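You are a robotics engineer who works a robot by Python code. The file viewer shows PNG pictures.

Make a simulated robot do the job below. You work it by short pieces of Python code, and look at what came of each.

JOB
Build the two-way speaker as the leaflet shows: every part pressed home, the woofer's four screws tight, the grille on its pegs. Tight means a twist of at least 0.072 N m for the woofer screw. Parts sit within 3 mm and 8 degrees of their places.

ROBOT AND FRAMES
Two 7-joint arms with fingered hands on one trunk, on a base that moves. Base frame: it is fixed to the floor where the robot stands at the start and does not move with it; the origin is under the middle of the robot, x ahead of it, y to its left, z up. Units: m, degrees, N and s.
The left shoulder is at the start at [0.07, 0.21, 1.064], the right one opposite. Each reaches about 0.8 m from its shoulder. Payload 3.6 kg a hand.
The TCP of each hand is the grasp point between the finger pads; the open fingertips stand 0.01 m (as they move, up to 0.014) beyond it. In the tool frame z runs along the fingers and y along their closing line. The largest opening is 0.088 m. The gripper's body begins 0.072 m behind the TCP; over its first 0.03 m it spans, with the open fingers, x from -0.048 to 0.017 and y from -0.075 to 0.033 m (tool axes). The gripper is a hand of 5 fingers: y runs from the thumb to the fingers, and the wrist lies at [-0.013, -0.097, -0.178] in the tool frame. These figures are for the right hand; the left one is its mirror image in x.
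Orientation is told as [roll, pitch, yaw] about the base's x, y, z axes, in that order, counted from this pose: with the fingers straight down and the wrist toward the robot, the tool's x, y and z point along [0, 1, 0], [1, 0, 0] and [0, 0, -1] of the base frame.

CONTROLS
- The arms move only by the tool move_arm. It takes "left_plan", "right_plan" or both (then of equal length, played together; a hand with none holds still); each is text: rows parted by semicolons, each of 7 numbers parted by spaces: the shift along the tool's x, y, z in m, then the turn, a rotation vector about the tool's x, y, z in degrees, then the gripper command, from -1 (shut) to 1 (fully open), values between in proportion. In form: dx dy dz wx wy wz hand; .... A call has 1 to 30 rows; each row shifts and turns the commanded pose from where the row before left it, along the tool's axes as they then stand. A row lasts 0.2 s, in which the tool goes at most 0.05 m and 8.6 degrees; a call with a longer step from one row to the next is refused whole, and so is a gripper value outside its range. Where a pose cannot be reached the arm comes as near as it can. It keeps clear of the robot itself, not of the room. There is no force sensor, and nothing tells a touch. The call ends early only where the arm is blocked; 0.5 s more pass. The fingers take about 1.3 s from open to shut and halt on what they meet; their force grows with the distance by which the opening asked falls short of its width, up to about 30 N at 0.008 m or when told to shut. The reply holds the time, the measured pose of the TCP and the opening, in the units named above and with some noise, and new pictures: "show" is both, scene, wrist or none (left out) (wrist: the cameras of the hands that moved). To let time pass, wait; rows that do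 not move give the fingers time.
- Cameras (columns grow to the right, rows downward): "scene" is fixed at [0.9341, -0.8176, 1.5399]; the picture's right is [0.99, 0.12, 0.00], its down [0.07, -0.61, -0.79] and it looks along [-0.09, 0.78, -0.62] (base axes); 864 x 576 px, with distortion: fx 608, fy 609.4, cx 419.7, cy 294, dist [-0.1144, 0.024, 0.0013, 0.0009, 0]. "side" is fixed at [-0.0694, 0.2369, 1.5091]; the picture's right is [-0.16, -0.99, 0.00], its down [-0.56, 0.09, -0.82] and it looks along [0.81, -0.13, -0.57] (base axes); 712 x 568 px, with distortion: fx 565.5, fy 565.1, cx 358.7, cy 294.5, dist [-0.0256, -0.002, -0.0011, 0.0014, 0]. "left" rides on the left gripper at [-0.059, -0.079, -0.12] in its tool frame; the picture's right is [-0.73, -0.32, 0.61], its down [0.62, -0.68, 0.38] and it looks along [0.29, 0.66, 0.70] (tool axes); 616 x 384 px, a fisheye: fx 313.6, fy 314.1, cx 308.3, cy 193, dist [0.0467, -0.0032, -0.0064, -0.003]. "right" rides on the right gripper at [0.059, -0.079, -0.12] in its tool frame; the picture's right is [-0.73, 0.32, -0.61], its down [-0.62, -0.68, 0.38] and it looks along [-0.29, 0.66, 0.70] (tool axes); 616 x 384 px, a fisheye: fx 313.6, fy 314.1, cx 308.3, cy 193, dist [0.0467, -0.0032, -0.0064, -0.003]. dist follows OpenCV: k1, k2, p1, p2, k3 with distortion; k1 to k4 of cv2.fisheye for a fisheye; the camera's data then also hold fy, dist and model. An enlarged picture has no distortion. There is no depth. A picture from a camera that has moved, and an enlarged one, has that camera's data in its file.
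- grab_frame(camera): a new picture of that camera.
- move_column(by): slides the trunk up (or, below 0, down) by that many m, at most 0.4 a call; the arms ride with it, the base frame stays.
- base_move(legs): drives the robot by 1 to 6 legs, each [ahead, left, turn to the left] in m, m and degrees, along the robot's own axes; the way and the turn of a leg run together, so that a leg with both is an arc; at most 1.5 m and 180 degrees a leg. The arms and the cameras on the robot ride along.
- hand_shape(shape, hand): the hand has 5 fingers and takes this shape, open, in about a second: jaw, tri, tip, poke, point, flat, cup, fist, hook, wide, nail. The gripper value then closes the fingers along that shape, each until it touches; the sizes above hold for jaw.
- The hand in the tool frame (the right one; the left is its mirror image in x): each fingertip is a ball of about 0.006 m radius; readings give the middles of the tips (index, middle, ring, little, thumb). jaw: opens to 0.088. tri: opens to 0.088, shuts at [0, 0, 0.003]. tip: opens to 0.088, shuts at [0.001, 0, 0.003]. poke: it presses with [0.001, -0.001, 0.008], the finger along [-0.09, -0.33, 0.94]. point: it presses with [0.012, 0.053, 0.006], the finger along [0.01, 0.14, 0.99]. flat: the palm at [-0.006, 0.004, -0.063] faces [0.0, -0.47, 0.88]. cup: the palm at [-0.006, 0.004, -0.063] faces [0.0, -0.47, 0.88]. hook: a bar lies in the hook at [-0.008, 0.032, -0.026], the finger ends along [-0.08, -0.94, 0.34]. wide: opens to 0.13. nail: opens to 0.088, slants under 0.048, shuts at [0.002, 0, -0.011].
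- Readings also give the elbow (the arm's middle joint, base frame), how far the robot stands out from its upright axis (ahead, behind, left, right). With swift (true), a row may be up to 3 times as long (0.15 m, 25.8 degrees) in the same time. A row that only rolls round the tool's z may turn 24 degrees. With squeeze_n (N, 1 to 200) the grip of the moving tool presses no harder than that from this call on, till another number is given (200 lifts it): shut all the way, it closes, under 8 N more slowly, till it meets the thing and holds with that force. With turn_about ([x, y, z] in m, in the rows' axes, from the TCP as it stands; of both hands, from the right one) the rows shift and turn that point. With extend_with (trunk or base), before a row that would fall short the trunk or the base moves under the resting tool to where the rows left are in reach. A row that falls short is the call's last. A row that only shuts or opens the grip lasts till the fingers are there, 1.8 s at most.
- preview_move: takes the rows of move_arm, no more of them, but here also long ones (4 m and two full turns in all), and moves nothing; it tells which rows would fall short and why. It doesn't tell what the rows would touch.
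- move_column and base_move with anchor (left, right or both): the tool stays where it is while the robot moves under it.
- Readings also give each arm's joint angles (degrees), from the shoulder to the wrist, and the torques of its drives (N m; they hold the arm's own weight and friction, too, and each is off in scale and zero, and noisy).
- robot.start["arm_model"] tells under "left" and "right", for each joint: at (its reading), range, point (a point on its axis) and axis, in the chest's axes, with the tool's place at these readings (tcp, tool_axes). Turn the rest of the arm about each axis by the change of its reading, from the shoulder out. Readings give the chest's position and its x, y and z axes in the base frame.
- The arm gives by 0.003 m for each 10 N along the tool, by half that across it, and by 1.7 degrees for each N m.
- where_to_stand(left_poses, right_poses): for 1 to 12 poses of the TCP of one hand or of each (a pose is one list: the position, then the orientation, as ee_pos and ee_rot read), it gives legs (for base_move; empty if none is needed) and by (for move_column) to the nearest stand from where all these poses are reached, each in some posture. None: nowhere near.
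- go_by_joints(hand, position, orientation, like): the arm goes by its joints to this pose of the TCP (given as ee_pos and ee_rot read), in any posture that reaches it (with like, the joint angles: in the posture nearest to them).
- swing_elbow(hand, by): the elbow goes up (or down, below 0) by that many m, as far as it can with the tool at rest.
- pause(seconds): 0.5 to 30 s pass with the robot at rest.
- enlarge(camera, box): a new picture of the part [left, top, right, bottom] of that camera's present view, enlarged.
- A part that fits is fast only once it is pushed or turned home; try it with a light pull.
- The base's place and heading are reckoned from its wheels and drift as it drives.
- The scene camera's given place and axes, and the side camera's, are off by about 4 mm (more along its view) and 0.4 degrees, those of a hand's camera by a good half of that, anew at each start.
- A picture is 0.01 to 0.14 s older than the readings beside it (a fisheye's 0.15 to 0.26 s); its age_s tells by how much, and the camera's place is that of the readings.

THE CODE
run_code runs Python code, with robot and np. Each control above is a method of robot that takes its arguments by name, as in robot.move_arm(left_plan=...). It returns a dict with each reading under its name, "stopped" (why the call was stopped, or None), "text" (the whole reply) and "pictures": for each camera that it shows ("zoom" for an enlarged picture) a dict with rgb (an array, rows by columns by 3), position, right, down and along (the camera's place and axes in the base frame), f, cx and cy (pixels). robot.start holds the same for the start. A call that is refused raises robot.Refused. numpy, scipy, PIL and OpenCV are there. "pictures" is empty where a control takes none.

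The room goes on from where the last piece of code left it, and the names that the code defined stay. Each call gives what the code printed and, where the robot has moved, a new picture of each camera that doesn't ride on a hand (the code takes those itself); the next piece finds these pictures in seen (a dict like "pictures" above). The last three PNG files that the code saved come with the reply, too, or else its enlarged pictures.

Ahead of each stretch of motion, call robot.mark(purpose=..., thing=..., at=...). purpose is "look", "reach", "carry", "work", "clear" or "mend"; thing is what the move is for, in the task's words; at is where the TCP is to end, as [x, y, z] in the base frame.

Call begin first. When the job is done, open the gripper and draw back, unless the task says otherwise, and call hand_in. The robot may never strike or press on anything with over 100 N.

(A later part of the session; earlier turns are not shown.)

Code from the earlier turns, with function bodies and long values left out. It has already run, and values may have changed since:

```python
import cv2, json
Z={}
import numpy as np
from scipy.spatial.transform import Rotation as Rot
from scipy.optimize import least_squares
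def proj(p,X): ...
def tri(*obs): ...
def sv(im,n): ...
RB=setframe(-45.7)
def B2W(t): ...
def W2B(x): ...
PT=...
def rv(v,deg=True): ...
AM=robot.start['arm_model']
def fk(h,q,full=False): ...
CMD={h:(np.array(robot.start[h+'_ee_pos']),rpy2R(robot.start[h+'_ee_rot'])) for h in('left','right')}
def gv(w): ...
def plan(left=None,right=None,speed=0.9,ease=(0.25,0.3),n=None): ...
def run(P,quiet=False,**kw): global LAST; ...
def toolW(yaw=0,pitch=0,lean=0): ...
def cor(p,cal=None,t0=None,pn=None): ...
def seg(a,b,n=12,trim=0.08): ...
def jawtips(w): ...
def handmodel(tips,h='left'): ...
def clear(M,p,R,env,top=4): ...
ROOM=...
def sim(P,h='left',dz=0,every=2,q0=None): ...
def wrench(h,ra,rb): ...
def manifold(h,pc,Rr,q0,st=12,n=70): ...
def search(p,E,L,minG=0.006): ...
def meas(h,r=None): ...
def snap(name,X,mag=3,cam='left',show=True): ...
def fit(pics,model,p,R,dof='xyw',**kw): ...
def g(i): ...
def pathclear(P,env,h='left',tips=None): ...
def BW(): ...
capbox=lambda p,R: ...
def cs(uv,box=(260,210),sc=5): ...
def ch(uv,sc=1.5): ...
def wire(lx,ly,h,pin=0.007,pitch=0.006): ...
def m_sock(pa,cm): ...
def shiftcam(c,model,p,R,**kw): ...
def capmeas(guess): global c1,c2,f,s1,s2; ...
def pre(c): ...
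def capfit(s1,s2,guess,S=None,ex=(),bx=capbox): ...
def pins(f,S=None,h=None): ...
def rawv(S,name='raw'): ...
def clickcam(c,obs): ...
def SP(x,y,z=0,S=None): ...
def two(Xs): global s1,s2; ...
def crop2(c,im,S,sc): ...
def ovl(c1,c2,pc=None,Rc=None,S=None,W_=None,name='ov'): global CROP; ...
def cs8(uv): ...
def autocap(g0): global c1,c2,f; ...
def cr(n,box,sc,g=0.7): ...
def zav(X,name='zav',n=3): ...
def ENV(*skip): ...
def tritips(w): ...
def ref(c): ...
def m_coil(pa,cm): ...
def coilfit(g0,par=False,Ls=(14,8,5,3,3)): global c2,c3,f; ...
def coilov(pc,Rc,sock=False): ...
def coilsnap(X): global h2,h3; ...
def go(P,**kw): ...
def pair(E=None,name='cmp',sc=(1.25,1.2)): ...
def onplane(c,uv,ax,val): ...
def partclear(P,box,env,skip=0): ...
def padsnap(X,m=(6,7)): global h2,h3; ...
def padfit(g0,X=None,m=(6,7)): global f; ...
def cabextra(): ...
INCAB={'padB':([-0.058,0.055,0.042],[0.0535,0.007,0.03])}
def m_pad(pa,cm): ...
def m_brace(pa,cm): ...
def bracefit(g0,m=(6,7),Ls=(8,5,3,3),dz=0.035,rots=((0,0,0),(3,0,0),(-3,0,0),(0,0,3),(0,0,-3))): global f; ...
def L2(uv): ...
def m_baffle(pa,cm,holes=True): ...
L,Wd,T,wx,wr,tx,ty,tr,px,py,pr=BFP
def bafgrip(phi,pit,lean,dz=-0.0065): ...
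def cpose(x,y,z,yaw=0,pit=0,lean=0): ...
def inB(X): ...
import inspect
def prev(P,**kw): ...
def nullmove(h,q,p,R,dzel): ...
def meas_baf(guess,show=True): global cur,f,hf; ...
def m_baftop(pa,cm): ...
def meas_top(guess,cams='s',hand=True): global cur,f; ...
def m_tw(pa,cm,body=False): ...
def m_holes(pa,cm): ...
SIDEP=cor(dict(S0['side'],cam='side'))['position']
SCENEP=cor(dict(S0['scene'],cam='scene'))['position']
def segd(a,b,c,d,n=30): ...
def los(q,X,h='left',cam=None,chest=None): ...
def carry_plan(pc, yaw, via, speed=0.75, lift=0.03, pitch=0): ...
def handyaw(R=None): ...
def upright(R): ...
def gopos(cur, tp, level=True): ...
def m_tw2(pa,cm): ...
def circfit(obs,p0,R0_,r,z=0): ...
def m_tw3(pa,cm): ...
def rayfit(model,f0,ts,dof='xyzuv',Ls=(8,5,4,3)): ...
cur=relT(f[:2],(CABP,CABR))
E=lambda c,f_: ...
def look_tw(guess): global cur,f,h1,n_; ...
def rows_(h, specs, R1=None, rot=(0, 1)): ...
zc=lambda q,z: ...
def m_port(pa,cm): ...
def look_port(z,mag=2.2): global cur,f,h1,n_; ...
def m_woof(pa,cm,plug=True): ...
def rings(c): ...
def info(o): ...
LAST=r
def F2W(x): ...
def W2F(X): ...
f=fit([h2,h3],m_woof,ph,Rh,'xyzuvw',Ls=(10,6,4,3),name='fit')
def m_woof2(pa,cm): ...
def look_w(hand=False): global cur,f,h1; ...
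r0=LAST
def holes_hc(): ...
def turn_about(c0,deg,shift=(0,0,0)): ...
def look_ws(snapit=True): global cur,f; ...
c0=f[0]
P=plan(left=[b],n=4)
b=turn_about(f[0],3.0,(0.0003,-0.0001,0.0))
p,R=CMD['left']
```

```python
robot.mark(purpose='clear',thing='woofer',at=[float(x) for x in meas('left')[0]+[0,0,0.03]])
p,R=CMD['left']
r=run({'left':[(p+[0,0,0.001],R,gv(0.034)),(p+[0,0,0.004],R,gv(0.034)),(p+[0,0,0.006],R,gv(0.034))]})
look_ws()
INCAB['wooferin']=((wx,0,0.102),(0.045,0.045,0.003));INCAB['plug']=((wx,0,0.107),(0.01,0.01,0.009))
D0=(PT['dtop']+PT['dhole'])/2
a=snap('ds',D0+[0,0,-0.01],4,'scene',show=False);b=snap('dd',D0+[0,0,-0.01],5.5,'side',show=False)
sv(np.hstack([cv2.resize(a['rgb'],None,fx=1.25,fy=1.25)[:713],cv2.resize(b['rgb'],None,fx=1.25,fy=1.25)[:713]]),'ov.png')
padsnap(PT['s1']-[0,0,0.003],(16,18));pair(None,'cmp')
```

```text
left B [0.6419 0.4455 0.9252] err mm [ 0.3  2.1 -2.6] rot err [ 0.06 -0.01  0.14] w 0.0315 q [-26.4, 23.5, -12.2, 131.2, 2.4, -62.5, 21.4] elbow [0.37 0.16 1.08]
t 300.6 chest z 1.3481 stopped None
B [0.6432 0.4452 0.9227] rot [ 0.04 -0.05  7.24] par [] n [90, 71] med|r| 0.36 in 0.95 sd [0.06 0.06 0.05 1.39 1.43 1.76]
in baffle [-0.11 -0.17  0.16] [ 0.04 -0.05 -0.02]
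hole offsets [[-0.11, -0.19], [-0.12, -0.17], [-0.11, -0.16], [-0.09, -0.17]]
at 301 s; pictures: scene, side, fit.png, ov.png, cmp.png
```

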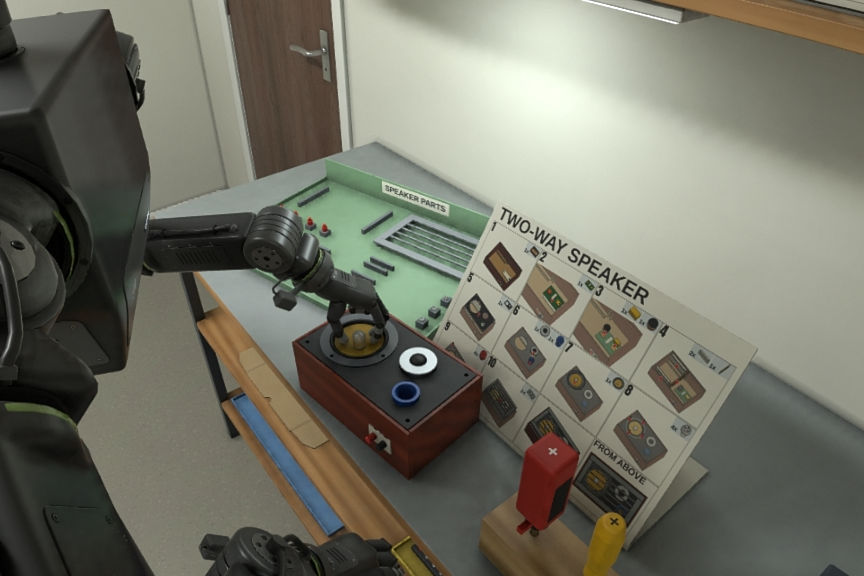

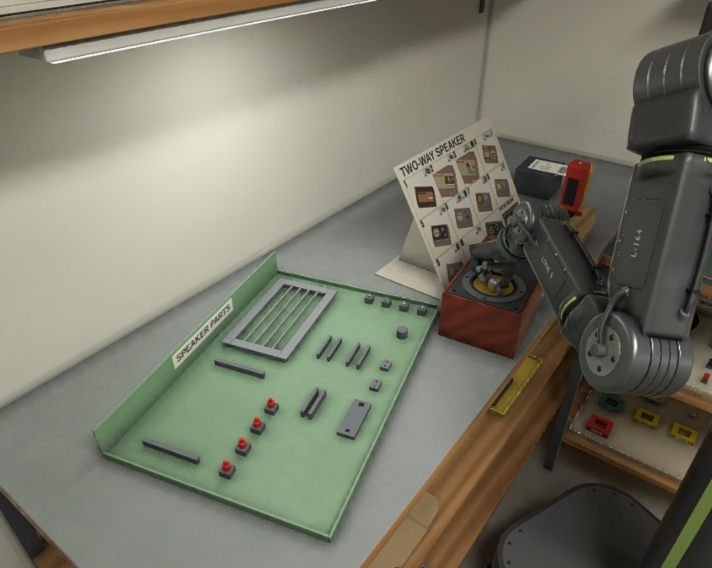

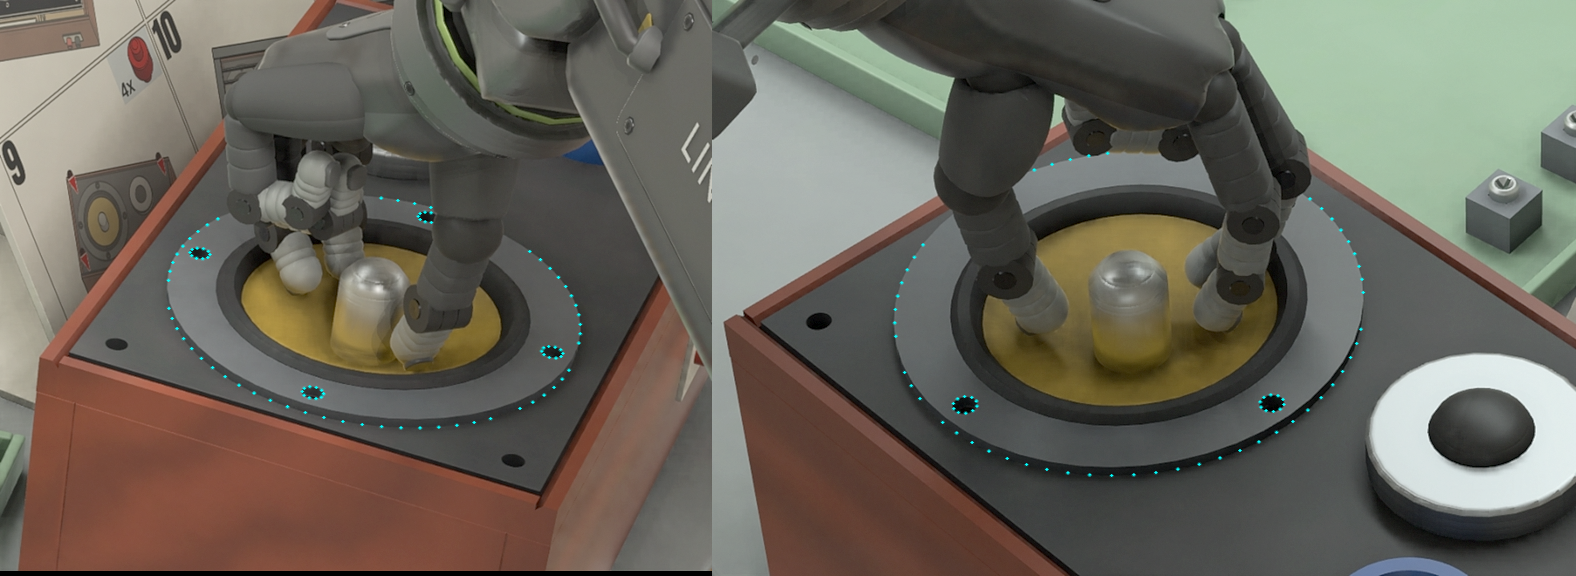

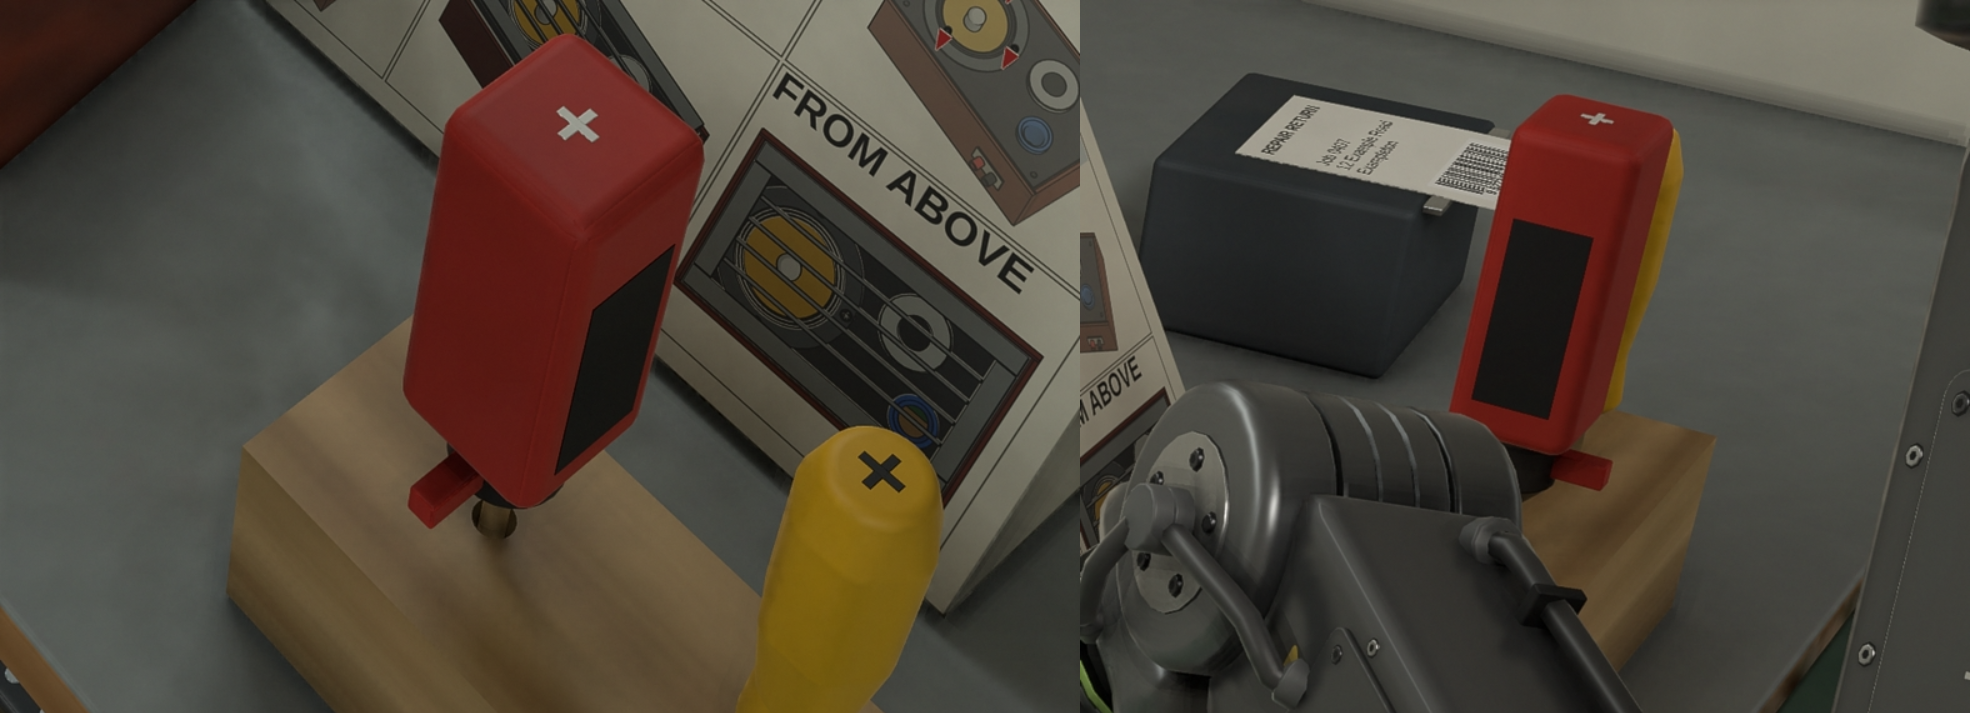

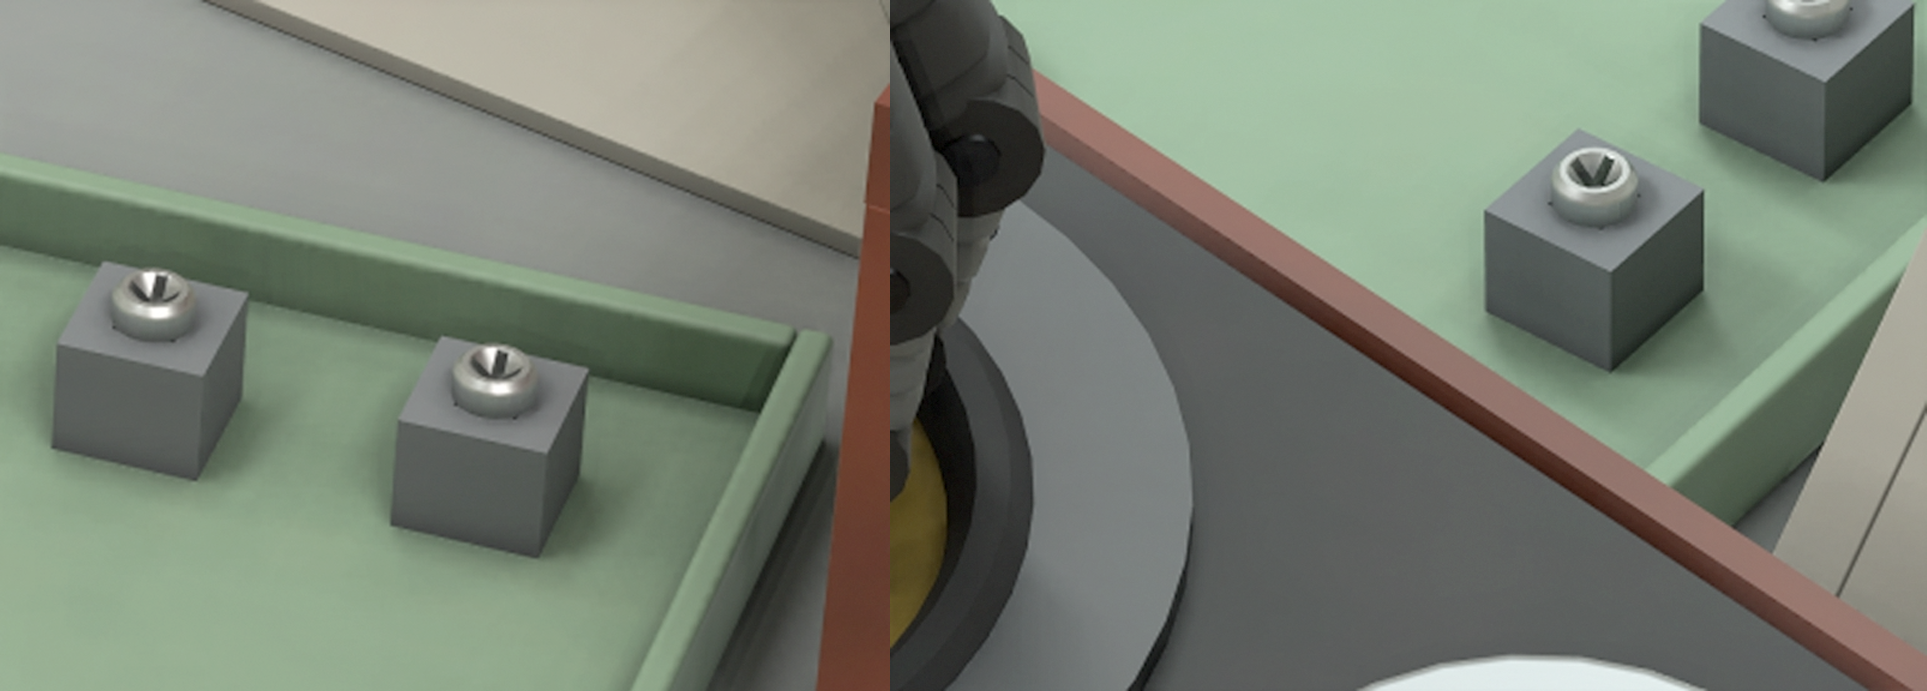

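```python
ims=[]
for k in ['g_drv','w3','w1','w4','e3']:
    im=Z[k]['rgb'];im=np.clip((im/255.)**0.7*255,0,255).astype(np.uint8);ims.append(cv2.resize(im,(int(im.shape[1]*480/im.shape[0]),480)))
sv(np.hstack(ims[:3]),'ov.png');sv(np.hstack(ims[3:]),'ov2.png')
c=robot.grab_frame(camera='right')['pictures']['right'];sv(cv2.resize(c['rgb'],None,fx=2,fy=2),'hc.png')
```

```text
at 301 s; pictures: ov.png, ov2.png, hc.png
```

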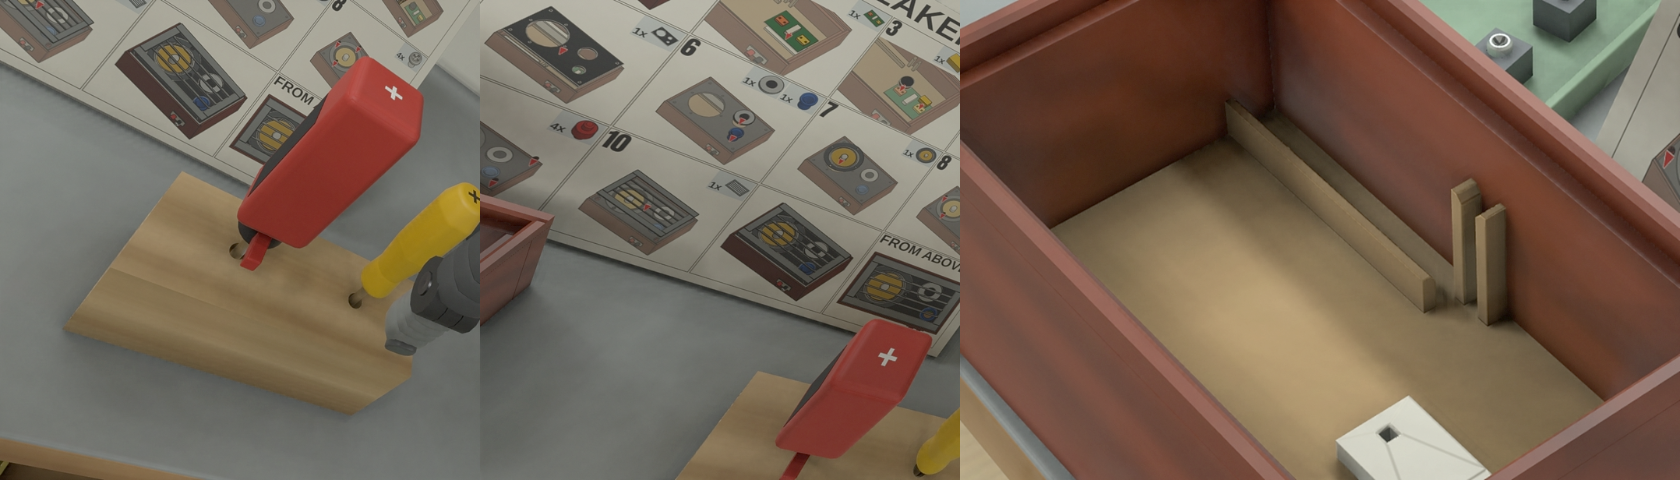

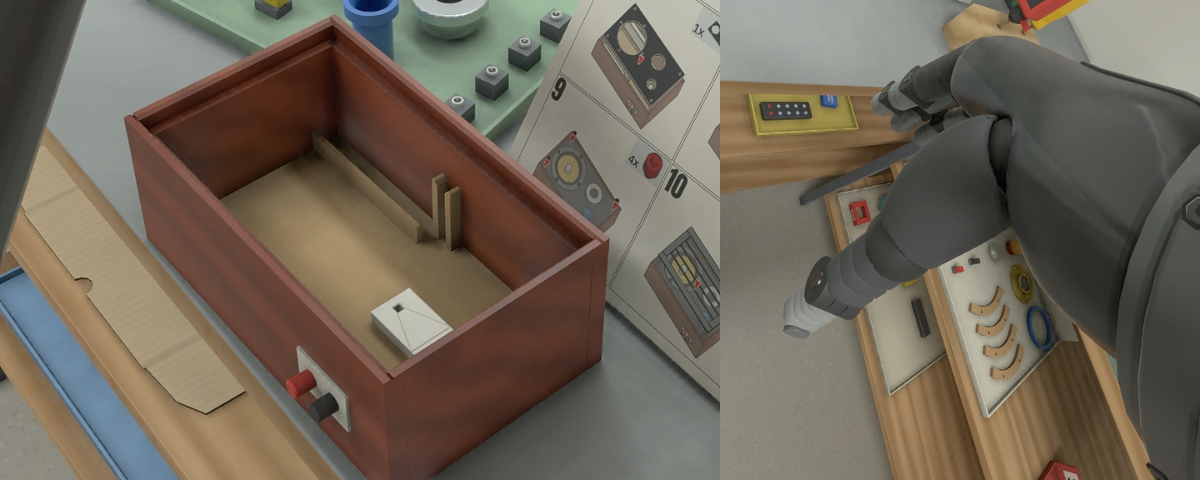

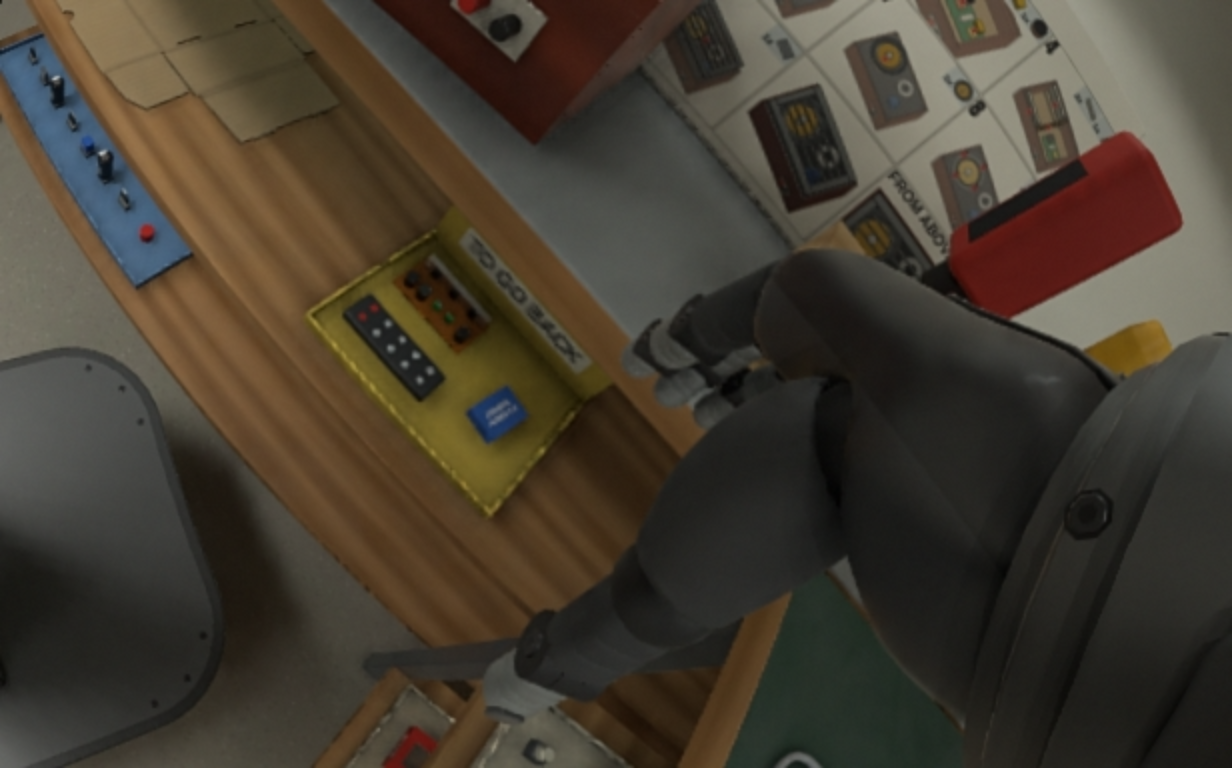

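```python
ds=cor(Z['ds']);dd=cor(Z['dd'])
for c in(ds,dd): c['sph']=Z['ds' if c is ds else 'dd'].get('sph')
top=tri([(ds,(577/1.25,124/1.25)),(dd,((1597-1080)/1.25,119/1.25))]) if 0 else None
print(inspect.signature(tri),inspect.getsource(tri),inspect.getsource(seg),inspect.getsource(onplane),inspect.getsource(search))
```

```text
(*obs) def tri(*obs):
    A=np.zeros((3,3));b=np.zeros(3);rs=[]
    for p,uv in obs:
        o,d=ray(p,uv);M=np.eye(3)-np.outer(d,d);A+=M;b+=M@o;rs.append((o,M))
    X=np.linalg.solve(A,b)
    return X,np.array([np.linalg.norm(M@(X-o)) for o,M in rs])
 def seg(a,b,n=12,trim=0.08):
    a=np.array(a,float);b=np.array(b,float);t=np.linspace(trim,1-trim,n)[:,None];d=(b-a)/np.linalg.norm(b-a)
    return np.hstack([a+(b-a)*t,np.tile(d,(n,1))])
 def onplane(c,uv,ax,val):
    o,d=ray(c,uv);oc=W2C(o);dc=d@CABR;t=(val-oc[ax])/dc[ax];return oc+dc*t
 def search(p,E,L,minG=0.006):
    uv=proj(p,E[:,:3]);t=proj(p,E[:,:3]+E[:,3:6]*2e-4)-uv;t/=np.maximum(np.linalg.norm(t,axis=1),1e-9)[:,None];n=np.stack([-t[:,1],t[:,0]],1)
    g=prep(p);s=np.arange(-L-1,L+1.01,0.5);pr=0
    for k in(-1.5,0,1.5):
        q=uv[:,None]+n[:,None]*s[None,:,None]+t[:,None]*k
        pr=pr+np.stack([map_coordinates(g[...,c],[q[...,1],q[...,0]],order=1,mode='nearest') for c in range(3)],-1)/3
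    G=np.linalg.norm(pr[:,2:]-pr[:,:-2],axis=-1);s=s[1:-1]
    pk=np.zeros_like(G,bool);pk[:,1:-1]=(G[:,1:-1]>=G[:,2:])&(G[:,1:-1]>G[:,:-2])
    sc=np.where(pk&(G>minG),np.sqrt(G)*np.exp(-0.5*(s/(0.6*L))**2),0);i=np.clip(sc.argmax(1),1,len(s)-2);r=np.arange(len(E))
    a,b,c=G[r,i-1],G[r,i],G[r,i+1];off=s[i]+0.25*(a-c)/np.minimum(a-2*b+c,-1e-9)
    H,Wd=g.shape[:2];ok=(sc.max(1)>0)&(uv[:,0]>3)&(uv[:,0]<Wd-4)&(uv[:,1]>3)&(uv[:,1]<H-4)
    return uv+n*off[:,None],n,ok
at 301 s; pictures: none, as the robot has not moved
```

```python
S_=lambda x,y:(x/1.25,y/1.25);D_=lambda x,y:((x-1080)/1.25,y/1.25)
print(tri((ds,S_(577,124)),(dd,D_(1597,119))))
# unknown: pose (6), a (half width to the pad face), p (pad half width), z1, z2
def mod(x):
    p=PT['dtop']+x[:3];R=rv(x[3:6],False)@RB;a,pw,z1,z2=x[6:10]
    pts=[(ds,S_(577,124),(0,0,0)),(dd,D_(1597,119),(0,0,0)),
         (ds,S_(593,311),(a,-pw,z1)),(ds,S_(672,244),(a,pw,z1)),(ds,S_(555,475),(a,-pw,z2)),(ds,S_(634,413),(a,pw,z2)),
         (dd,D_(1514,218),(-a,pw,z1)),(dd,D_(1593,238),(-a,-pw,z1)),(dd,D_(1472,398),(-a,pw,z2)),(dd,D_(1549,419),(-a,-pw,z2))]
    return np.concatenate([proj(c,p+R@np.array(q))-np.array(uv) for c,uv,q in pts])
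s=least_squares(mod,[0,0,0,0,0,0,0.02,0.016,-0.03,-0.1],x_scale=[1e-3]*3+[1e-2]*3+[1e-3]*4);x=s.x
print(np.round(s.fun,1));DP0=PT['dtop']+x[:3];DR0=rv(x[3:6],False)@RB;print(W2B(DP0),Rot.from_matrix(RB.T@DR0).as_euler('xyz',degrees=True),x[6:])
def m_drv(pa,cm):
    a,b,rc,Hb,ap,pw,z1,z2=pa if len(pa) else DRP
    E=[]
    # silhouette of the rounded box: the two extreme corner cylinders
    cs=[np.array([sx*(a-rc),sy*(b-rc)]) for sx in(-1,1) for sy in(-1,1)];v=-np.array(cm[:2]);n=np.array([-v[1],v[0]])/np.linalg.norm(v)
    for sg in(-1,1):
        c=max(cs,key=lambda c:sg*(c@n)/np.linalg.norm(c-cm[:2]));w=c-cm[:2];nn=np.array([-w[1],w[0]])/np.linalg.norm(w)*sg;q=c+nn*rc
        E.append(seg((q[0],q[1],-rc),(q[0],q[1],-Hb+rc),16,0.03))
    sx=1 if cm[0]>0 else -1
    if abs(cm[0])>0.25*np.linalg.norm(cm[:2])+a:
        X=sx*ap;E+=[seg((X,-pw,z1),(X,pw,z1),8),seg((X,-pw,z2),(X,pw,z2),8),seg((X,-pw,z1),(X,-pw,z2),12),seg((X,pw,z1),(X,pw,z2),12)]
    return np.vstack(E)
DRP=[x[6],0.023,0.006,0.11,x[6],x[7],x[8],x[9]]
fd=fit([dd,ds],m_drv,DP0,DR0,'',par=DRP,Ls=(12,8,5,3),name='fit',prior=[0.01,0.01,0.002,1e-5,0.001,0.001,0.001,0.001])
```

```text
(array([ 1.0236, -0.4266,  1.0462]), array([0.0002, 0.0002]))
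[ 0.3 -0.2  0.7  0.4 -0.9 -1.3  1.7  0.7  0.3  0.6 -0.6 -0.7  0.5  0.5  0.1  0.4  0.4 -0.  -0.5  0.1]
[1.0203 0.4346 1.0462] [ 0.53   -0.2829 -0.5347] [ 0.021   0.0128 -0.0302 -0.0939]
B [1.0203 0.4346 1.0462] rot [ 0.53 -0.28 -0.53] par [ 0.0146  0.0181 -0.0113  0.11    0.0208  0.0128 -0.03   -0.0932] n [51, 66] med|r| 0.38 in 0.79 sd [1.62 0.55 4.24 0.01 0.08 0.12 0.16 0.46]
at 301 s; pictures: fit.png
```

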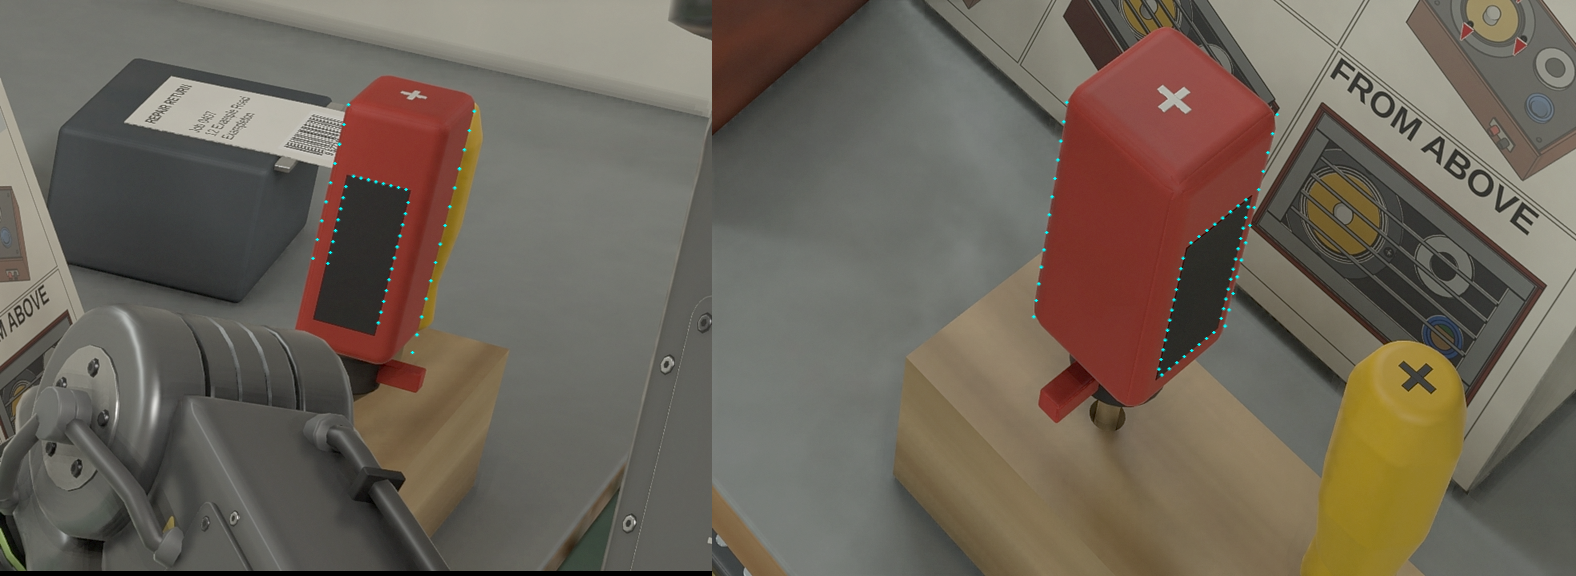

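```python
DRP=[0.021,0.021,0.0055,0.105,0.021,0.0128,-0.0302,-0.0939]
SCR=[PT[k] for k in('s1','s2','s3','s4')]
SH=[F2W([wx+0.053*x,0.053*y,0.003]) for x,y in((1,0),(0,-1),(-1,0),(0,1))]
print([np.round(W2B(x),3) for x in SH])
Ld=0.19
def fam(h,p,R,zc):
    c=np.array(LAST['chest position']);c=np.array([c[0],c[1],zc]);A=np.array(LAST['chest axes']).T;rg=np.array(AM[h]['range']);res=[]
    for q,el in manifold(h,A.T@(p-c),A.T@R,[20,50,-40,90,40,30,0],n=40):
        for fl in(0,1):
            qq=q.copy()
            if fl: qq[4]+=180;qq[5]*=-1;qq[6]+=180
            qq=(qq+180)%360-180;m=np.minimum(qq-rg[:,0],rg[:,1]-qq).min()
            if m>0: res.append((m,qq,W2B(A@el+c)))
    return res
import time;t0=time.time()
c=np.array(LAST['chest position']);A=np.array(LAST['chest axes']).T
SHO={h:W2B(A@fk(h,LAST[h+'_joint angles'],True)[2][1]+c) for h in('left','right')};print(SHO)
def wristd(h,p,R,zc):
    w=W2B(p+R@[0.013 if h=='left' else -0.013,-0.097,-0.178]);return np.linalg.norm(w-[SHO[h][0],SHO[h][1],zc]),w
for tau in(0,25,45):
  for zc in(1.35,1.25,1.15):
    out=[]
    for nm,X,dg in(('drv',DP0-[0,0,Ld],0.05),('s1',SCR[0],0.05),('s4',SCR[3],0.05),('hR',SH[0],0.05),('hF',SH[1],0.05),('hL',SH[2],0.05)):
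        out.append(nm+' '+'/'.join('%.2f'%wristd('right',X+[0,0,Ld-dg],toolW(-90+ps,0,90-tau),zc)[0] for ps in((0,) if nm=='drv' else(0,25,50))))
    print('R',tau,zc,out)
for tau in(0,25,45):
  for zc in(1.35,):
    out=[]
    for nm,X,dg in(('drv',DP0-[0,0,Ld],0.05),('s1',SCR[0],0.05),('s4',SCR[3],0.05),('hR',SH[0],0.05),('hF',SH[1],0.05),('hL',SH[2],0.05)):
        out.append(nm+' '+'/'.join('%.2f'%wristd('left',X+[0,0,Ld-dg],toolW(ps,0,tau-90),zc)[0] for ps in((0,) if nm=='drv' else(-25,0,25))))
    print('L',tau,zc,out)
```

```text
[array([0.696, 0.452, 0.923]), array([0.65 , 0.393, 0.923]), array([0.591, 0.439, 0.923]), array([0.637, 0.498, 0.923])]
{'left': array([0.5151, 0.2055, 1.3484]), 'right': array([0.9017, 0.0398, 1.3482])}
R 0 1.35 ['drv 0.43', 's1 0.65/0.59/0.56', 's4 0.74/0.67/0.64', 'hR 0.49/0.43/0.40', 'hF 0.49/0.43/0.39', 'hL 0.55/0.48/0.44']
R 0 1.25 ['drv 0.34', 's1 0.60/0.53/0.50', 's4 0.69/0.62/0.59', 'hR 0.43/0.36/0.33', 'hF 0.44/0.36/0.31', 'hL 0.51/0.43/0.37']
R 0 1.15 ['drv 0.27', 's1 0.56/0.49/0.45', 's4 0.66/0.59/0.55', 'hR 0.40/0.32/0.28', 'hF 0.40/0.32/0.26', 'hL 0.47/0.39/0.33']
R 25 1.35 ['drv 0.37', 's1 0.62/0.56/0.52', 's4 0.71/0.64/0.61', 'hR 0.45/0.39/0.35', 'hF 0.45/0.39/0.34', 'hL 0.52/0.45/0.40']
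R 25 1.25 ['drv 0.30', 's1 0.58/0.51/0.47', 's4 0.67/0.60/0.57', 'hR 0.41/0.34/0.30', 'hF 0.41/0.34/0.28', 'hL 0.49/0.41/0.35']
R 25 1.15 ['drv 0.25', 's1 0.55/0.48/0.43', 's4 0.65/0.58/0.54', 'hR 0.39/0.31/0.27', 'hF 0.40/0.31/0.25', 'hL 0.47/0.39/0.33']
R 45 1.35 ['drv 0.35', 's1 0.61/0.56/0.52', 's4 0.71/0.65/0.61', 'hR 0.44/0.38/0.35', 'hF 0.45/0.38/0.33', 'hL 0.52/0.45/0.40']
R 45 1.25 ['drv 0.29', 's1 0.58/0.52/0.48', 's4 0.68/0.62/0.58', 'hR 0.42/0.35/0.31', 'hF 0.42/0.35/0.29', 'hL 0.49/0.42/0.37']
R 45 1.15 ['drv 0.26', 's1 0.56/0.50/0.45', 's4 0.66/0.60/0.56', 'hR 0.41/0.34/0.30', 'hF 0.41/0.34/0.29', 'hL 0.49/0.42/0.36']
L 0 1.35 ['drv 0.51', 's1 0.53/0.48/0.43', 's4 0.62/0.55/0.50', 'hR 0.38/0.34/0.32', 'hF 0.35/0.32/0.30', 'hL 0.39/0.35/0.31']
L 25 1.35 ['drv 0.46', 's1 0.47/0.41/0.37', 's4 0.57/0.50/0.44', 'hR 0.32/0.27/0.25', 'hF 0.29/0.24/0.23', 'hL 0.33/0.28/0.24']
L 45 1.35 ['drv 0.46', 's1 0.43/0.37/0.33', 's4 0.52/0.46/0.42', 'hR 0.28/0.23/0.22', 'hF 0.23/0.19/0.18', 'hL 0.28/0.23/0.19']
at 301 s; pictures: none, as the robot has not moved
```

```python
def chestat(zc): c=np.array(LAST['chest position']);return np.array([c[0],c[1],zc])
def drvpose(X,ps,tau,dg=0.05): return X+[0,0,Ld-dg],toolW(-90+ps,0,90-tau)
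def jt(w,h='right'):
    t=np.array(jawtips(w),float)
    if h=='right': t[:,0]*=-1
    return t
env=ENV('tw','port','woofer','driver','block')
tau=25
for zc in(1.35,1.25,1.2):
    print('chest',zc)
    for nm,X,pss in(('drv',DP0-[0,0,Ld],(0,)),('s1',SCR[0],(30,45)),('s4',SCR[3],(35,50)),('hR',SH[0],(10,35)),('hL',SH[2],(10,35))):
        for ps in pss:
            p,R=drvpose(X,ps,tau);F=fam('right',p,R,zc)
            cl=clear(handmodel(jt(0.042),'right'),p,R,env,1)[0]
            if not F: print('  ',nm,ps,'none',cl);continue
            F.sort(key=lambda x:x[2][2]);ch_=[F[0],max(F,key=lambda x:x[0])]
            print('  ',nm,ps,cl,' | '.join(f"m{m:.0f} {np.round(q).astype(int).tolist()} el{np.round(el,2).tolist()} los {los(q,X,'right',SIDEP,chestat(zc))},{los(q,X,'right',SCENEP,chestat(zc))}" for m,q,el in ch_))
```

```text
chest 1.35
   drv 0 (155.3, 'wrist', 'frontrim') m26 [-17, 3, -16, 115, -50, -42, 126] el[0.89, -0.02, 1.05] los 109,52 | m29 [-15, 10, -21, 115, -50, -48, 133] el[0.92, -0.02, 1.05] los 109,52
   s1 30 (41.5, 'ring', 'leaflet') m2 [45, -21, -108, 61, 159, 76, -2] el[0.85, 0.27, 1.15] los 112,30 | m2 [45, -21, -108, 61, 159, 76, -2] el[0.85, 0.27, 1.15] los 112,30
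   s1 45 (35.6, 'ring', 'leaflet') m4 [9, -19, -55, 70, -56, -34, 132] el[0.81, 0.14, 1.07] los 128,47 | m12 [35, -11, -90, 70, 144, 55, -20] el[0.89, 0.23, 1.11] los 128,47
   s4 35 none (24.9, 'palm', 'leaflet')
   s4 50 none (13.2, 'palm', 'leaflet')
   hR 10 none (95.8, 'little', 'tweeter')
   hR 35 (93.4, 'little', 'tweeter') m21 [-3, 2, -63, 116, -50, -60, 122] el[0.89, 0.04, 1.04] los 133,62 | m22 [-9, -1, -58, 116, -52, -54, 116] el[0.86, 0.02, 1.05] los 133,62
   hL 10 none (93.9, 'little', 'plug')
   hL 35 none (92.3, 'little', 'plug')
chest 1.25
   drv 0 (155.3, 'wrist', 'frontrim') m12 [-13, 2, -17, 132, -38, -58, 108] el[0.89, 0.0, 0.94] los 109,52 | m12 [-15, -5, -13, 132, -37, -53, 101] el[0.85, 0.01, 0.95] los 109,52
   s1 30 none (41.5, 'ring', 'leaflet')
   s1 45 (35.6, 'ring', 'leaflet') m3 [10, -20, -56, 87, -40, -48, 113] el[0.81, 0.15, 0.98] los 128,47 | m14 [41, -9, -85, 87, -24, -67, 146] el[0.91, 0.25, 1.03] los 128,47
   s4 35 none (24.9, 'palm', 'leaflet')
   s4 50 none (13.2, 'palm', 'leaflet')
   hR 10 none (95.8, 'little', 'tweeter')
   hR 35 (93.4, 'little', 'tweeter') m5 [3, -5, -64, 128, -44, -76, 107] el[0.87, 0.09, 0.95] los 133,62 | m11 [-10, -12, -58, 128, -47, -65, 95] el[0.81, 0.04, 0.96] los 133,62
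   hL 10 none (93.9, 'little', 'plug')
   hL 35 (92.3, 'little', 'plug') m3 [0, -17, -76, 112, -57, -78, 115] el[0.8, 0.09, 0.97] los 128,78 | m4 [-8, -19, -73, 112, -61, -71, 111] el[0.77, 0.06, 0.97] los 128,78
chest 1.2
   drv 0 (155.3, 'wrist', 'frontrim') m6 [-7, 1, -17, 138, -35, -68, 101] el[0.89, 0.03, 0.89] los 109,52 | m6 [-11, -14, -11, 138, -33, -59, 86] el[0.82, 0.04, 0.9] los 109,52
   s1 30 none (41.5, 'ring', 'leaflet')
   s1 45 (35.6, 'ring', 'leaflet') m2 [14, -21, -58, 93, -35, -57, 108] el[0.81, 0.17, 0.93] los 128,47 | m11 [33, -12, -72, 93, -26, -68, 129] el[0.88, 0.23, 0.96] los 128,47
   s4 35 none (24.9, 'palm', 'leaflet')
   s4 50 (13.2, 'palm', 'leaflet') m0 [58, -23, -82, 57, -8, -48, 145] el[0.86, 0.31, 1.06] los 128,43 | m1 [63, -22, -89, 57, -4, -48, 151] el[0.87, 0.32, 1.08] los 128,42
   hR 10 none (95.8, 'little', 'tweeter')
   hR 35 (93.4, 'little', 'tweeter') m4 [-3, -16, -61, 131, -45, -77, 92] el[0.8, 0.08, 0.91] los 133,62 | m4 [-3, -16, -61, 131, -45, -77, 92] el[0.8, 0.08, 0.91] los 133,62
   hL 10 none (93.9, 'little', 'plug')
   hL 35 none (92.3, 'little', 'plug')
at 301 s; pictures: none, as the robot has not moved
```

```python
def drvposeL(X,ps,tau,dg=0.05): return X+[0,0,Ld-dg],toolW(ps,0,tau-90)
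zc=1.349
for tau in(0,15,35):
    print('tau',tau)
    for nm,X,pss in(('drv',DP0-[0,0,Ld],(0,)),('s1',SCR[0],(-10,30)),('s4',SCR[3],(0,30)),('hR',SH[0],(-20,10,35)),('hF',SH[1],(-20,10,35)),('hL',SH[2],(-20,10,35))):
        for ps in pss:
            p,R=drvposeL(X,ps,tau);F=fam('left',p,R,zc)
            cl=clear(handmodel(tritips(0.042),'left'),p,R,env,1)[0]
            if not F: print('  ',nm,ps,'none',cl);continue
            F.sort(key=lambda x:x[2][2]);ch_=[F[0],max(F,key=lambda x:x[0])]
            print('  ',nm,ps,cl,' | '.join(f"m{m:.0f} {np.round(q).astype(int).tolist()} el{np.round(el,2).tolist()} los {los(q,X,'left',SIDEP,chestat(zc))}" for m,q,el in ch_))
```

```text
tau 0
   drv 0 (31.3, 'wrist', 'frontrim') m20 [8, -3, -49, 76, 74, 20, 22] el[0.57, 0.25, 1.05] los 11 | m30 [35, 7, -91, 76, 111, 50, 24] el[0.57, 0.37, 1.1] los -27
   s1 -10 (57.2, 'middle', 'leaflet') m1 [-2, 5, 36, 80, -83, 77, 171] el[0.48, 0.23, 1.04] los -35 | m37 [-7, 51, -26, 80, 3, 44, 128] el[0.3, 0.3, 1.14] los -41
   s1 30 (29.9, 'palm', 'backrim') m39 [-19, 46, -29, 101, 83, 42, 45] el[0.3, 0.25, 1.13] los 23 | m39 [-19, 46, -29, 101, 83, 42, 45] el[0.3, 0.25, 1.13] los 23
   s4 0 (86.8, 'thumb', 'leaflet') m6 [13, 12, 39, 59, -84, 71, 166] el[0.48, 0.32, 1.07] los -38 | m35 [9, 45, -27, 59, -1, 46, 135] el[0.35, 0.34, 1.13] los -38
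   s4 30 (55.9, 'wrist', 'backrim') m7 [0, -2, 35, 82, -80, 36, 165] el[0.52, 0.23, 1.04] los 15 | m45 [0, 49, -35, 82, 80, 36, 62] el[0.32, 0.32, 1.14] los 15
   hR -20 (82.4, 'palm', 'plug') m7 [-19, -6, 24, 115, 91, -74, 6] el[0.5, 0.13, 1.05] los -41 | m29 [-22, 51, -18, 115, -14, 24, 138] el[0.28, 0.25, 1.15] los -33
   hR 10 (77.7, 'palm', 'plug') m18 [-30, 46, -26, 126, 83, 27, 30] el[0.29, 0.21, 1.14] los 14 | m18 [-30, 46, -26, 126, 83, 27, 30] el[0.29, 0.21, 1.14] los 14
   hR 35 (78.2, 'palm', 'plug') m17 [-37, 18, -24, 127, 84, 35, 6] el[0.38, 0.1, 1.1] los 52 | m17 [-37, 18, -24, 127, 84, 35, 6] el[0.38, 0.1, 1.1] los 52
   hF -20 (81.3, 'little', 'plug') m1 [-30, -8, 30, 121, 99, -80, 1] el[0.49, 0.07, 1.07] los -43 | m23 [-41, 18, 14, 121, 118, -52, -9] el[0.36, 0.09, 1.11] los -37
   hF 10 (86.2, 'little', 'plug') m2 [-47, -21, 22, 130, -78, 51, 166] el[0.53, -0.01, 1.13] los 15 | m14 [-51, -8, 14, 130, 112, -37, -19] el[0.46, -0.01, 1.14] los 15
   hF 35 (91.8, 'little', 'wooferin') m13 [-48, 30, -28, 131, 74, 48, 19] el[0.31, 0.09, 1.15] los 53 | m13 [-48, 30, -28, 131, 74, 48, 19] el[0.31, 0.09, 1.15] los 53
   hL -20 (95.2, 'little', 'wooferin') m2 [-26, 5, 34, 112, 108, -79, 2] el[0.43, 0.12, 1.07] los -35 | m32 [-29, 80, -32, 112, 37, 48, 97] el[0.24, 0.31, 1.28] los -4
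   hL 10 (99.7, 'little', 'leftrim') m2 [-32, -21, 41, 125, 98, -65, -2] el[0.54, 0.04, 1.09] los 5 | m19 [-44, -4, 27, 125, 112, -44, -9] el[0.45, 0.03, 1.11] los 5
   hL 35 (101.0, 'little', 'leftrim') m4 [-50, -19, 18, 130, -59, 24, 149] el[0.52, -0.02, 1.14] los 44 | m14 [-50, 42, -18, 130, 82, 49, 28] el[0.27, 0.14, 1.18] los 44
tau 15
   drv 0 (70.2, 'wrist', 'frontrim') m17 [4, -6, -43, 86, -47, -20, 128] el[0.58, 0.22, 1.05] los 27 | m31 [26, 8, -75, 86, 131, 42, -16] el[0.56, 0.34, 1.08] los -42
   s1 -10 (59.1, 'middle', 'leaflet') m6 [-5, 4, 36, 91, 84, -75, -6] el[0.48, 0.22, 1.04] los -20 | m52 [-7, 62, -32, 91, 11, 29, 118] el[0.27, 0.32, 1.19] los -12
   s1 30 (47.5, 'little', 'backrim') m33 [-28, 35, -9, 111, 112, 20, -1] el[0.32, 0.19, 1.11] los 40 | m33 [-28, 35, -9, 111, 112, 20, -1] el[0.32, 0.19, 1.11] los 40
   s4 0 (86.9, 'thumb', 'leaflet') m14 [10, 11, 37, 72, 81, -67, -8] el[0.47, 0.3, 1.06] los -15 | m50 [17, 61, -51, 72, 22, 31, 118] el[0.31, 0.37, 1.19] los -10
   s4 30 (74.6, 'thumb', 'leaflet') m10 [7, -13, 48, 93, 61, -47, 0] el[0.58, 0.24, 1.05] los 34 | m51 [-9, 44, -15, 93, 112, 15, 13] el[0.32, 0.28, 1.12] los 34
   hR -20 (97.3, 'little', 'plug') m2 [-19, -5, 24, 124, -103, 76, -170] el[0.5, 0.13, 1.05] los -11 | m20 [-24, 9, 15, 124, 83, -61, 12] el[0.43, 0.14, 1.06] los -18
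   hR 10 (91.7, 'little', 'plug') m9 [-39, -5, 8, 135, 57, -33, 23] el[0.47, 0.04, 1.09] los 38 | m9 [-40, 7, 2, 135, 48, -24, 38] el[0.41, 0.06, 1.1] los 38
   hR 35 (90.8, 'little', 'plug') m8 [-38, 17, -23, 136, 116, 38, -34] el[0.38, 0.09, 1.1] los 69 | m8 [-40, 11, -19, 136, 118, 32, -40] el[0.4, 0.06, 1.1] los 69
   hF -20 (92.1, 'little', 'plug') m14 [-27, 83, -35, 130, 61, 27, 60] el[0.24, 0.32, 1.29] los 4 | m14 [63, 84, -130, 130, 72, 36, 52] el[0.25, 0.36, 1.31] los 4
   hF 10 (98.2, 'little', 'plug') m4 [-58, 30, -2, 140, 110, 5, -15] el[0.29, 0.07, 1.18] los 37 | m4 [-58, 33, -4, 140, 103, 8, -6] el[0.28, 0.08, 1.19] los 37
   hF 35 (102.0, 'little', 'wooferin') m4 [-39, 44, -41, 140, 100, 63, -9] el[0.28, 0.17, 1.15] los 46 | m4 [-58, 13, -16, 140, 94, 26, -15] el[0.37, 0.01, 1.17] los 69
   hL -20 (106.9, 'little', 'wooferin') m23 [-20, 93, -43, 121, 52, 40, 78] el[0.24, 0.34, 1.34] los 10 | m23 [-37, 94, -27, 121, 54, 41, 76] el[0.24, 0.35, 1.34] los 10
   hL 10 (111.2, 'little', 'leftrim') m2 [-33, -21, 42, 134, 81, -66, 4] el[0.54, 0.04, 1.09] los 27 | m10 [-42, -9, 32, 134, 86, -50, 6] el[0.47, 0.02, 1.1] los 27
   hL 35 (112.6, 'little', 'leftrim') m4 [-58, 19, 0, 140, 110, 21, -15] el[0.33, 0.03, 1.17] los 60 | m4 [-58, 25, -3, 140, 107, 27, -10] el[0.31, 0.06, 1.18] los 60
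tau 35
   drv 0 (120.5, 'middle', 'wedge') m16 [8, -7, -47, 92, -28, -46, 100] el[0.59, 0.24, 1.05] los 26 | m26 [23, 3, -65, 92, -25, -54, 122] el[0.58, 0.33, 1.07] los -49
   s1 -10 (57.9, 'index', 'leaflet') m6 [-5, 3, 34, 104, 63, -75, -1] el[0.48, 0.21, 1.04] los 31 | m40 [-18, 35, 9, 104, 84, -41, 11] el[0.33, 0.23, 1.1] los 20
   s1 30 (61.7, 'thumb', 'backrim') m16 [-21, -7, 20, 121, 23, -40, 43] el[0.51, 0.12, 1.05] los 69 | m23 [-24, 3, 14, 121, 15, -36, 60] el[0.45, 0.12, 1.06] los 69
   s4 0 (87.4, 'thumb', 'leaflet') m13 [9, 10, 35, 86, 58, -68, 0] el[0.48, 0.3, 1.06] los 38 | m58 [28, 70, -64, 86, 23, 9, 112] el[0.29, 0.38, 1.24] los 44
   s4 30 (74.9, 'thumb', 'leaflet') m23 [-1, 0, 28, 103, 29, -45, 35] el[0.51, 0.23, 1.04] los 66 | m41 [-8, 22, 10, 103, 20, -34, 70] el[0.4, 0.24, 1.06] los 66
   hR -20 (112.8, 'little', 'plug') m9 [-25, 31, 4, 135, 60, -49, 35] el[0.34, 0.19, 1.1] los 6 | m9 [-24, 52, -7, 135, 54, -31, 53] el[0.28, 0.25, 1.16] los -18
   hR 10 none (107.7, 'little', 'plug')
   hR 35 none (107.0, 'little', 'plug')
   hF -20 (109.1, 'little', 'plug') m2 [-46, 33, 14, 142, 69, -41, 25] el[0.29, 0.13, 1.15] los 22 | m2 [-52, 53, 9, 142, 60, -21, 43] el[0.24, 0.19, 1.22] los 6
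   hF 10 none (112.3, 'middle', 'plug')
   hF 35 none (113.1, 'middle', 'plug')
   hL -20 (116.7, 'middle', 'plug') m2 [-28, 8, 35, 133, 79, -79, 8] el[0.41, 0.12, 1.07] los 26 | m11 [-37, 21, 30, 133, 84, -63, 11] el[0.34, 0.12, 1.11] los 22
   hL 10 none (121.4, 'middle', 'plug')
   hL 35 none (122.3, 'thumb', 'plug')
at 301 s; pictures: none, as the robot has not moved
```

```python
TAU=13;DG=0.045
Rg=DR0@RB.T@toolW(0,0,TAU-90)
Gp=DP0+DR0@[0,0,-DG];pg=Gp-Rg@[0,-0.0006,0.003]
OFFD=B2W([0.0,0.0015,-0.0025])
p,R=CMD['left']
ROOM['driver']=(DP0+DR0@[0,0,-0.0525],DR0,np.array([0.021,0.021,0.0525]))
ROOM['slider']=(DP0+DR0@[0,-0.015,-0.115],DR0,np.array([0.005,0.022,0.006]))
ROOM['yellow']=(B2W([1.10,0.435,0.96]),RB,np.array([0.018,0.018,0.07]))
gw=gv(0.068)
P=plan(left=[(p+[0,0,0.035],R),(B2W([0.76,0.45,1.00]),toolW(-18,0,-35),gv(0.05)),(pg-OFFD+B2W([-0.085,0,0.012]),Rg,gw),(pg-OFFD+B2W([-0.035,0,0.003]),Rg,gw),(pg-OFFD,Rg,gw)],speed=0.85)
o=sim(P,every=2);print(info(o),prev(P))
sv_=CMD['left'];CMD['left']=P['left'][1][:2];print(pathclear({'left':P['left'][2:]},ENV('tw','port','woofer'),tips=tritips),pathclear({'left':P['left'][2:]},ENV('tw','port','woofer','driver'),tips=tritips));CMD['left']=sv_
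```

```text
0 [-26.  24. -12. 133.   3. -65.  21.] elbow [0.368 0.162 1.081] wrist [0.579 0.362 1.11 ] err 0.0
2 [-23.  24. -11. 139.   7. -73.  22.] elbow [0.374 0.175 1.076] wrist [0.582 0.366 1.151] err 0.1
4 [-19.  18. -10. 137.  14. -73.  27.] elbow [0.405 0.181 1.062] wrist [0.596 0.381 1.155] err 0.1
6 [-16.  12. -10. 133.  19. -69.  31.] elbow [0.44  0.176 1.051] wrist [0.614 0.391 1.145] err 0.1
8 [-17.   5. -11. 128.  22. -60.  34.] elbow [0.472 0.159 1.047] wrist [0.635 0.389 1.125] err 0.1
10 [-19.  -1. -12. 124.  25. -47.  35.] elbow [0.495 0.134 1.049] wrist [0.654 0.374 1.097] err 0.1
12 [-21.  -6. -15. 116.  30. -32.  34.] elbow [0.52  0.116 1.054] wrist [0.688 0.355 1.064] err 0.2
14 [-17. -14. -20. 104.  30. -18.  32.] elbow [0.57  0.117 1.059] wrist [0.76  0.338 1.042] err 0.0
16 [-11. -21. -21.  92.  27. -13.  30.] elbow [0.615 0.132 1.066] wrist [0.818 0.339 1.032] err 0.1
18 [ -9. -23. -22.  87.  24. -11.  33.] elbow [0.629 0.141 1.069] wrist [0.84  0.339 1.03 ] err 0.1
n19 [-9, -23, -22, 87, 24, -11, 33] err0.2 q6[-74,-11] dq9 q4max139 every row is in reach
((7.1, 'ring', 'driver'), 16) ((18.7, 'thumb', 'plug'), 0)
at 301 s; pictures: scene, side
```

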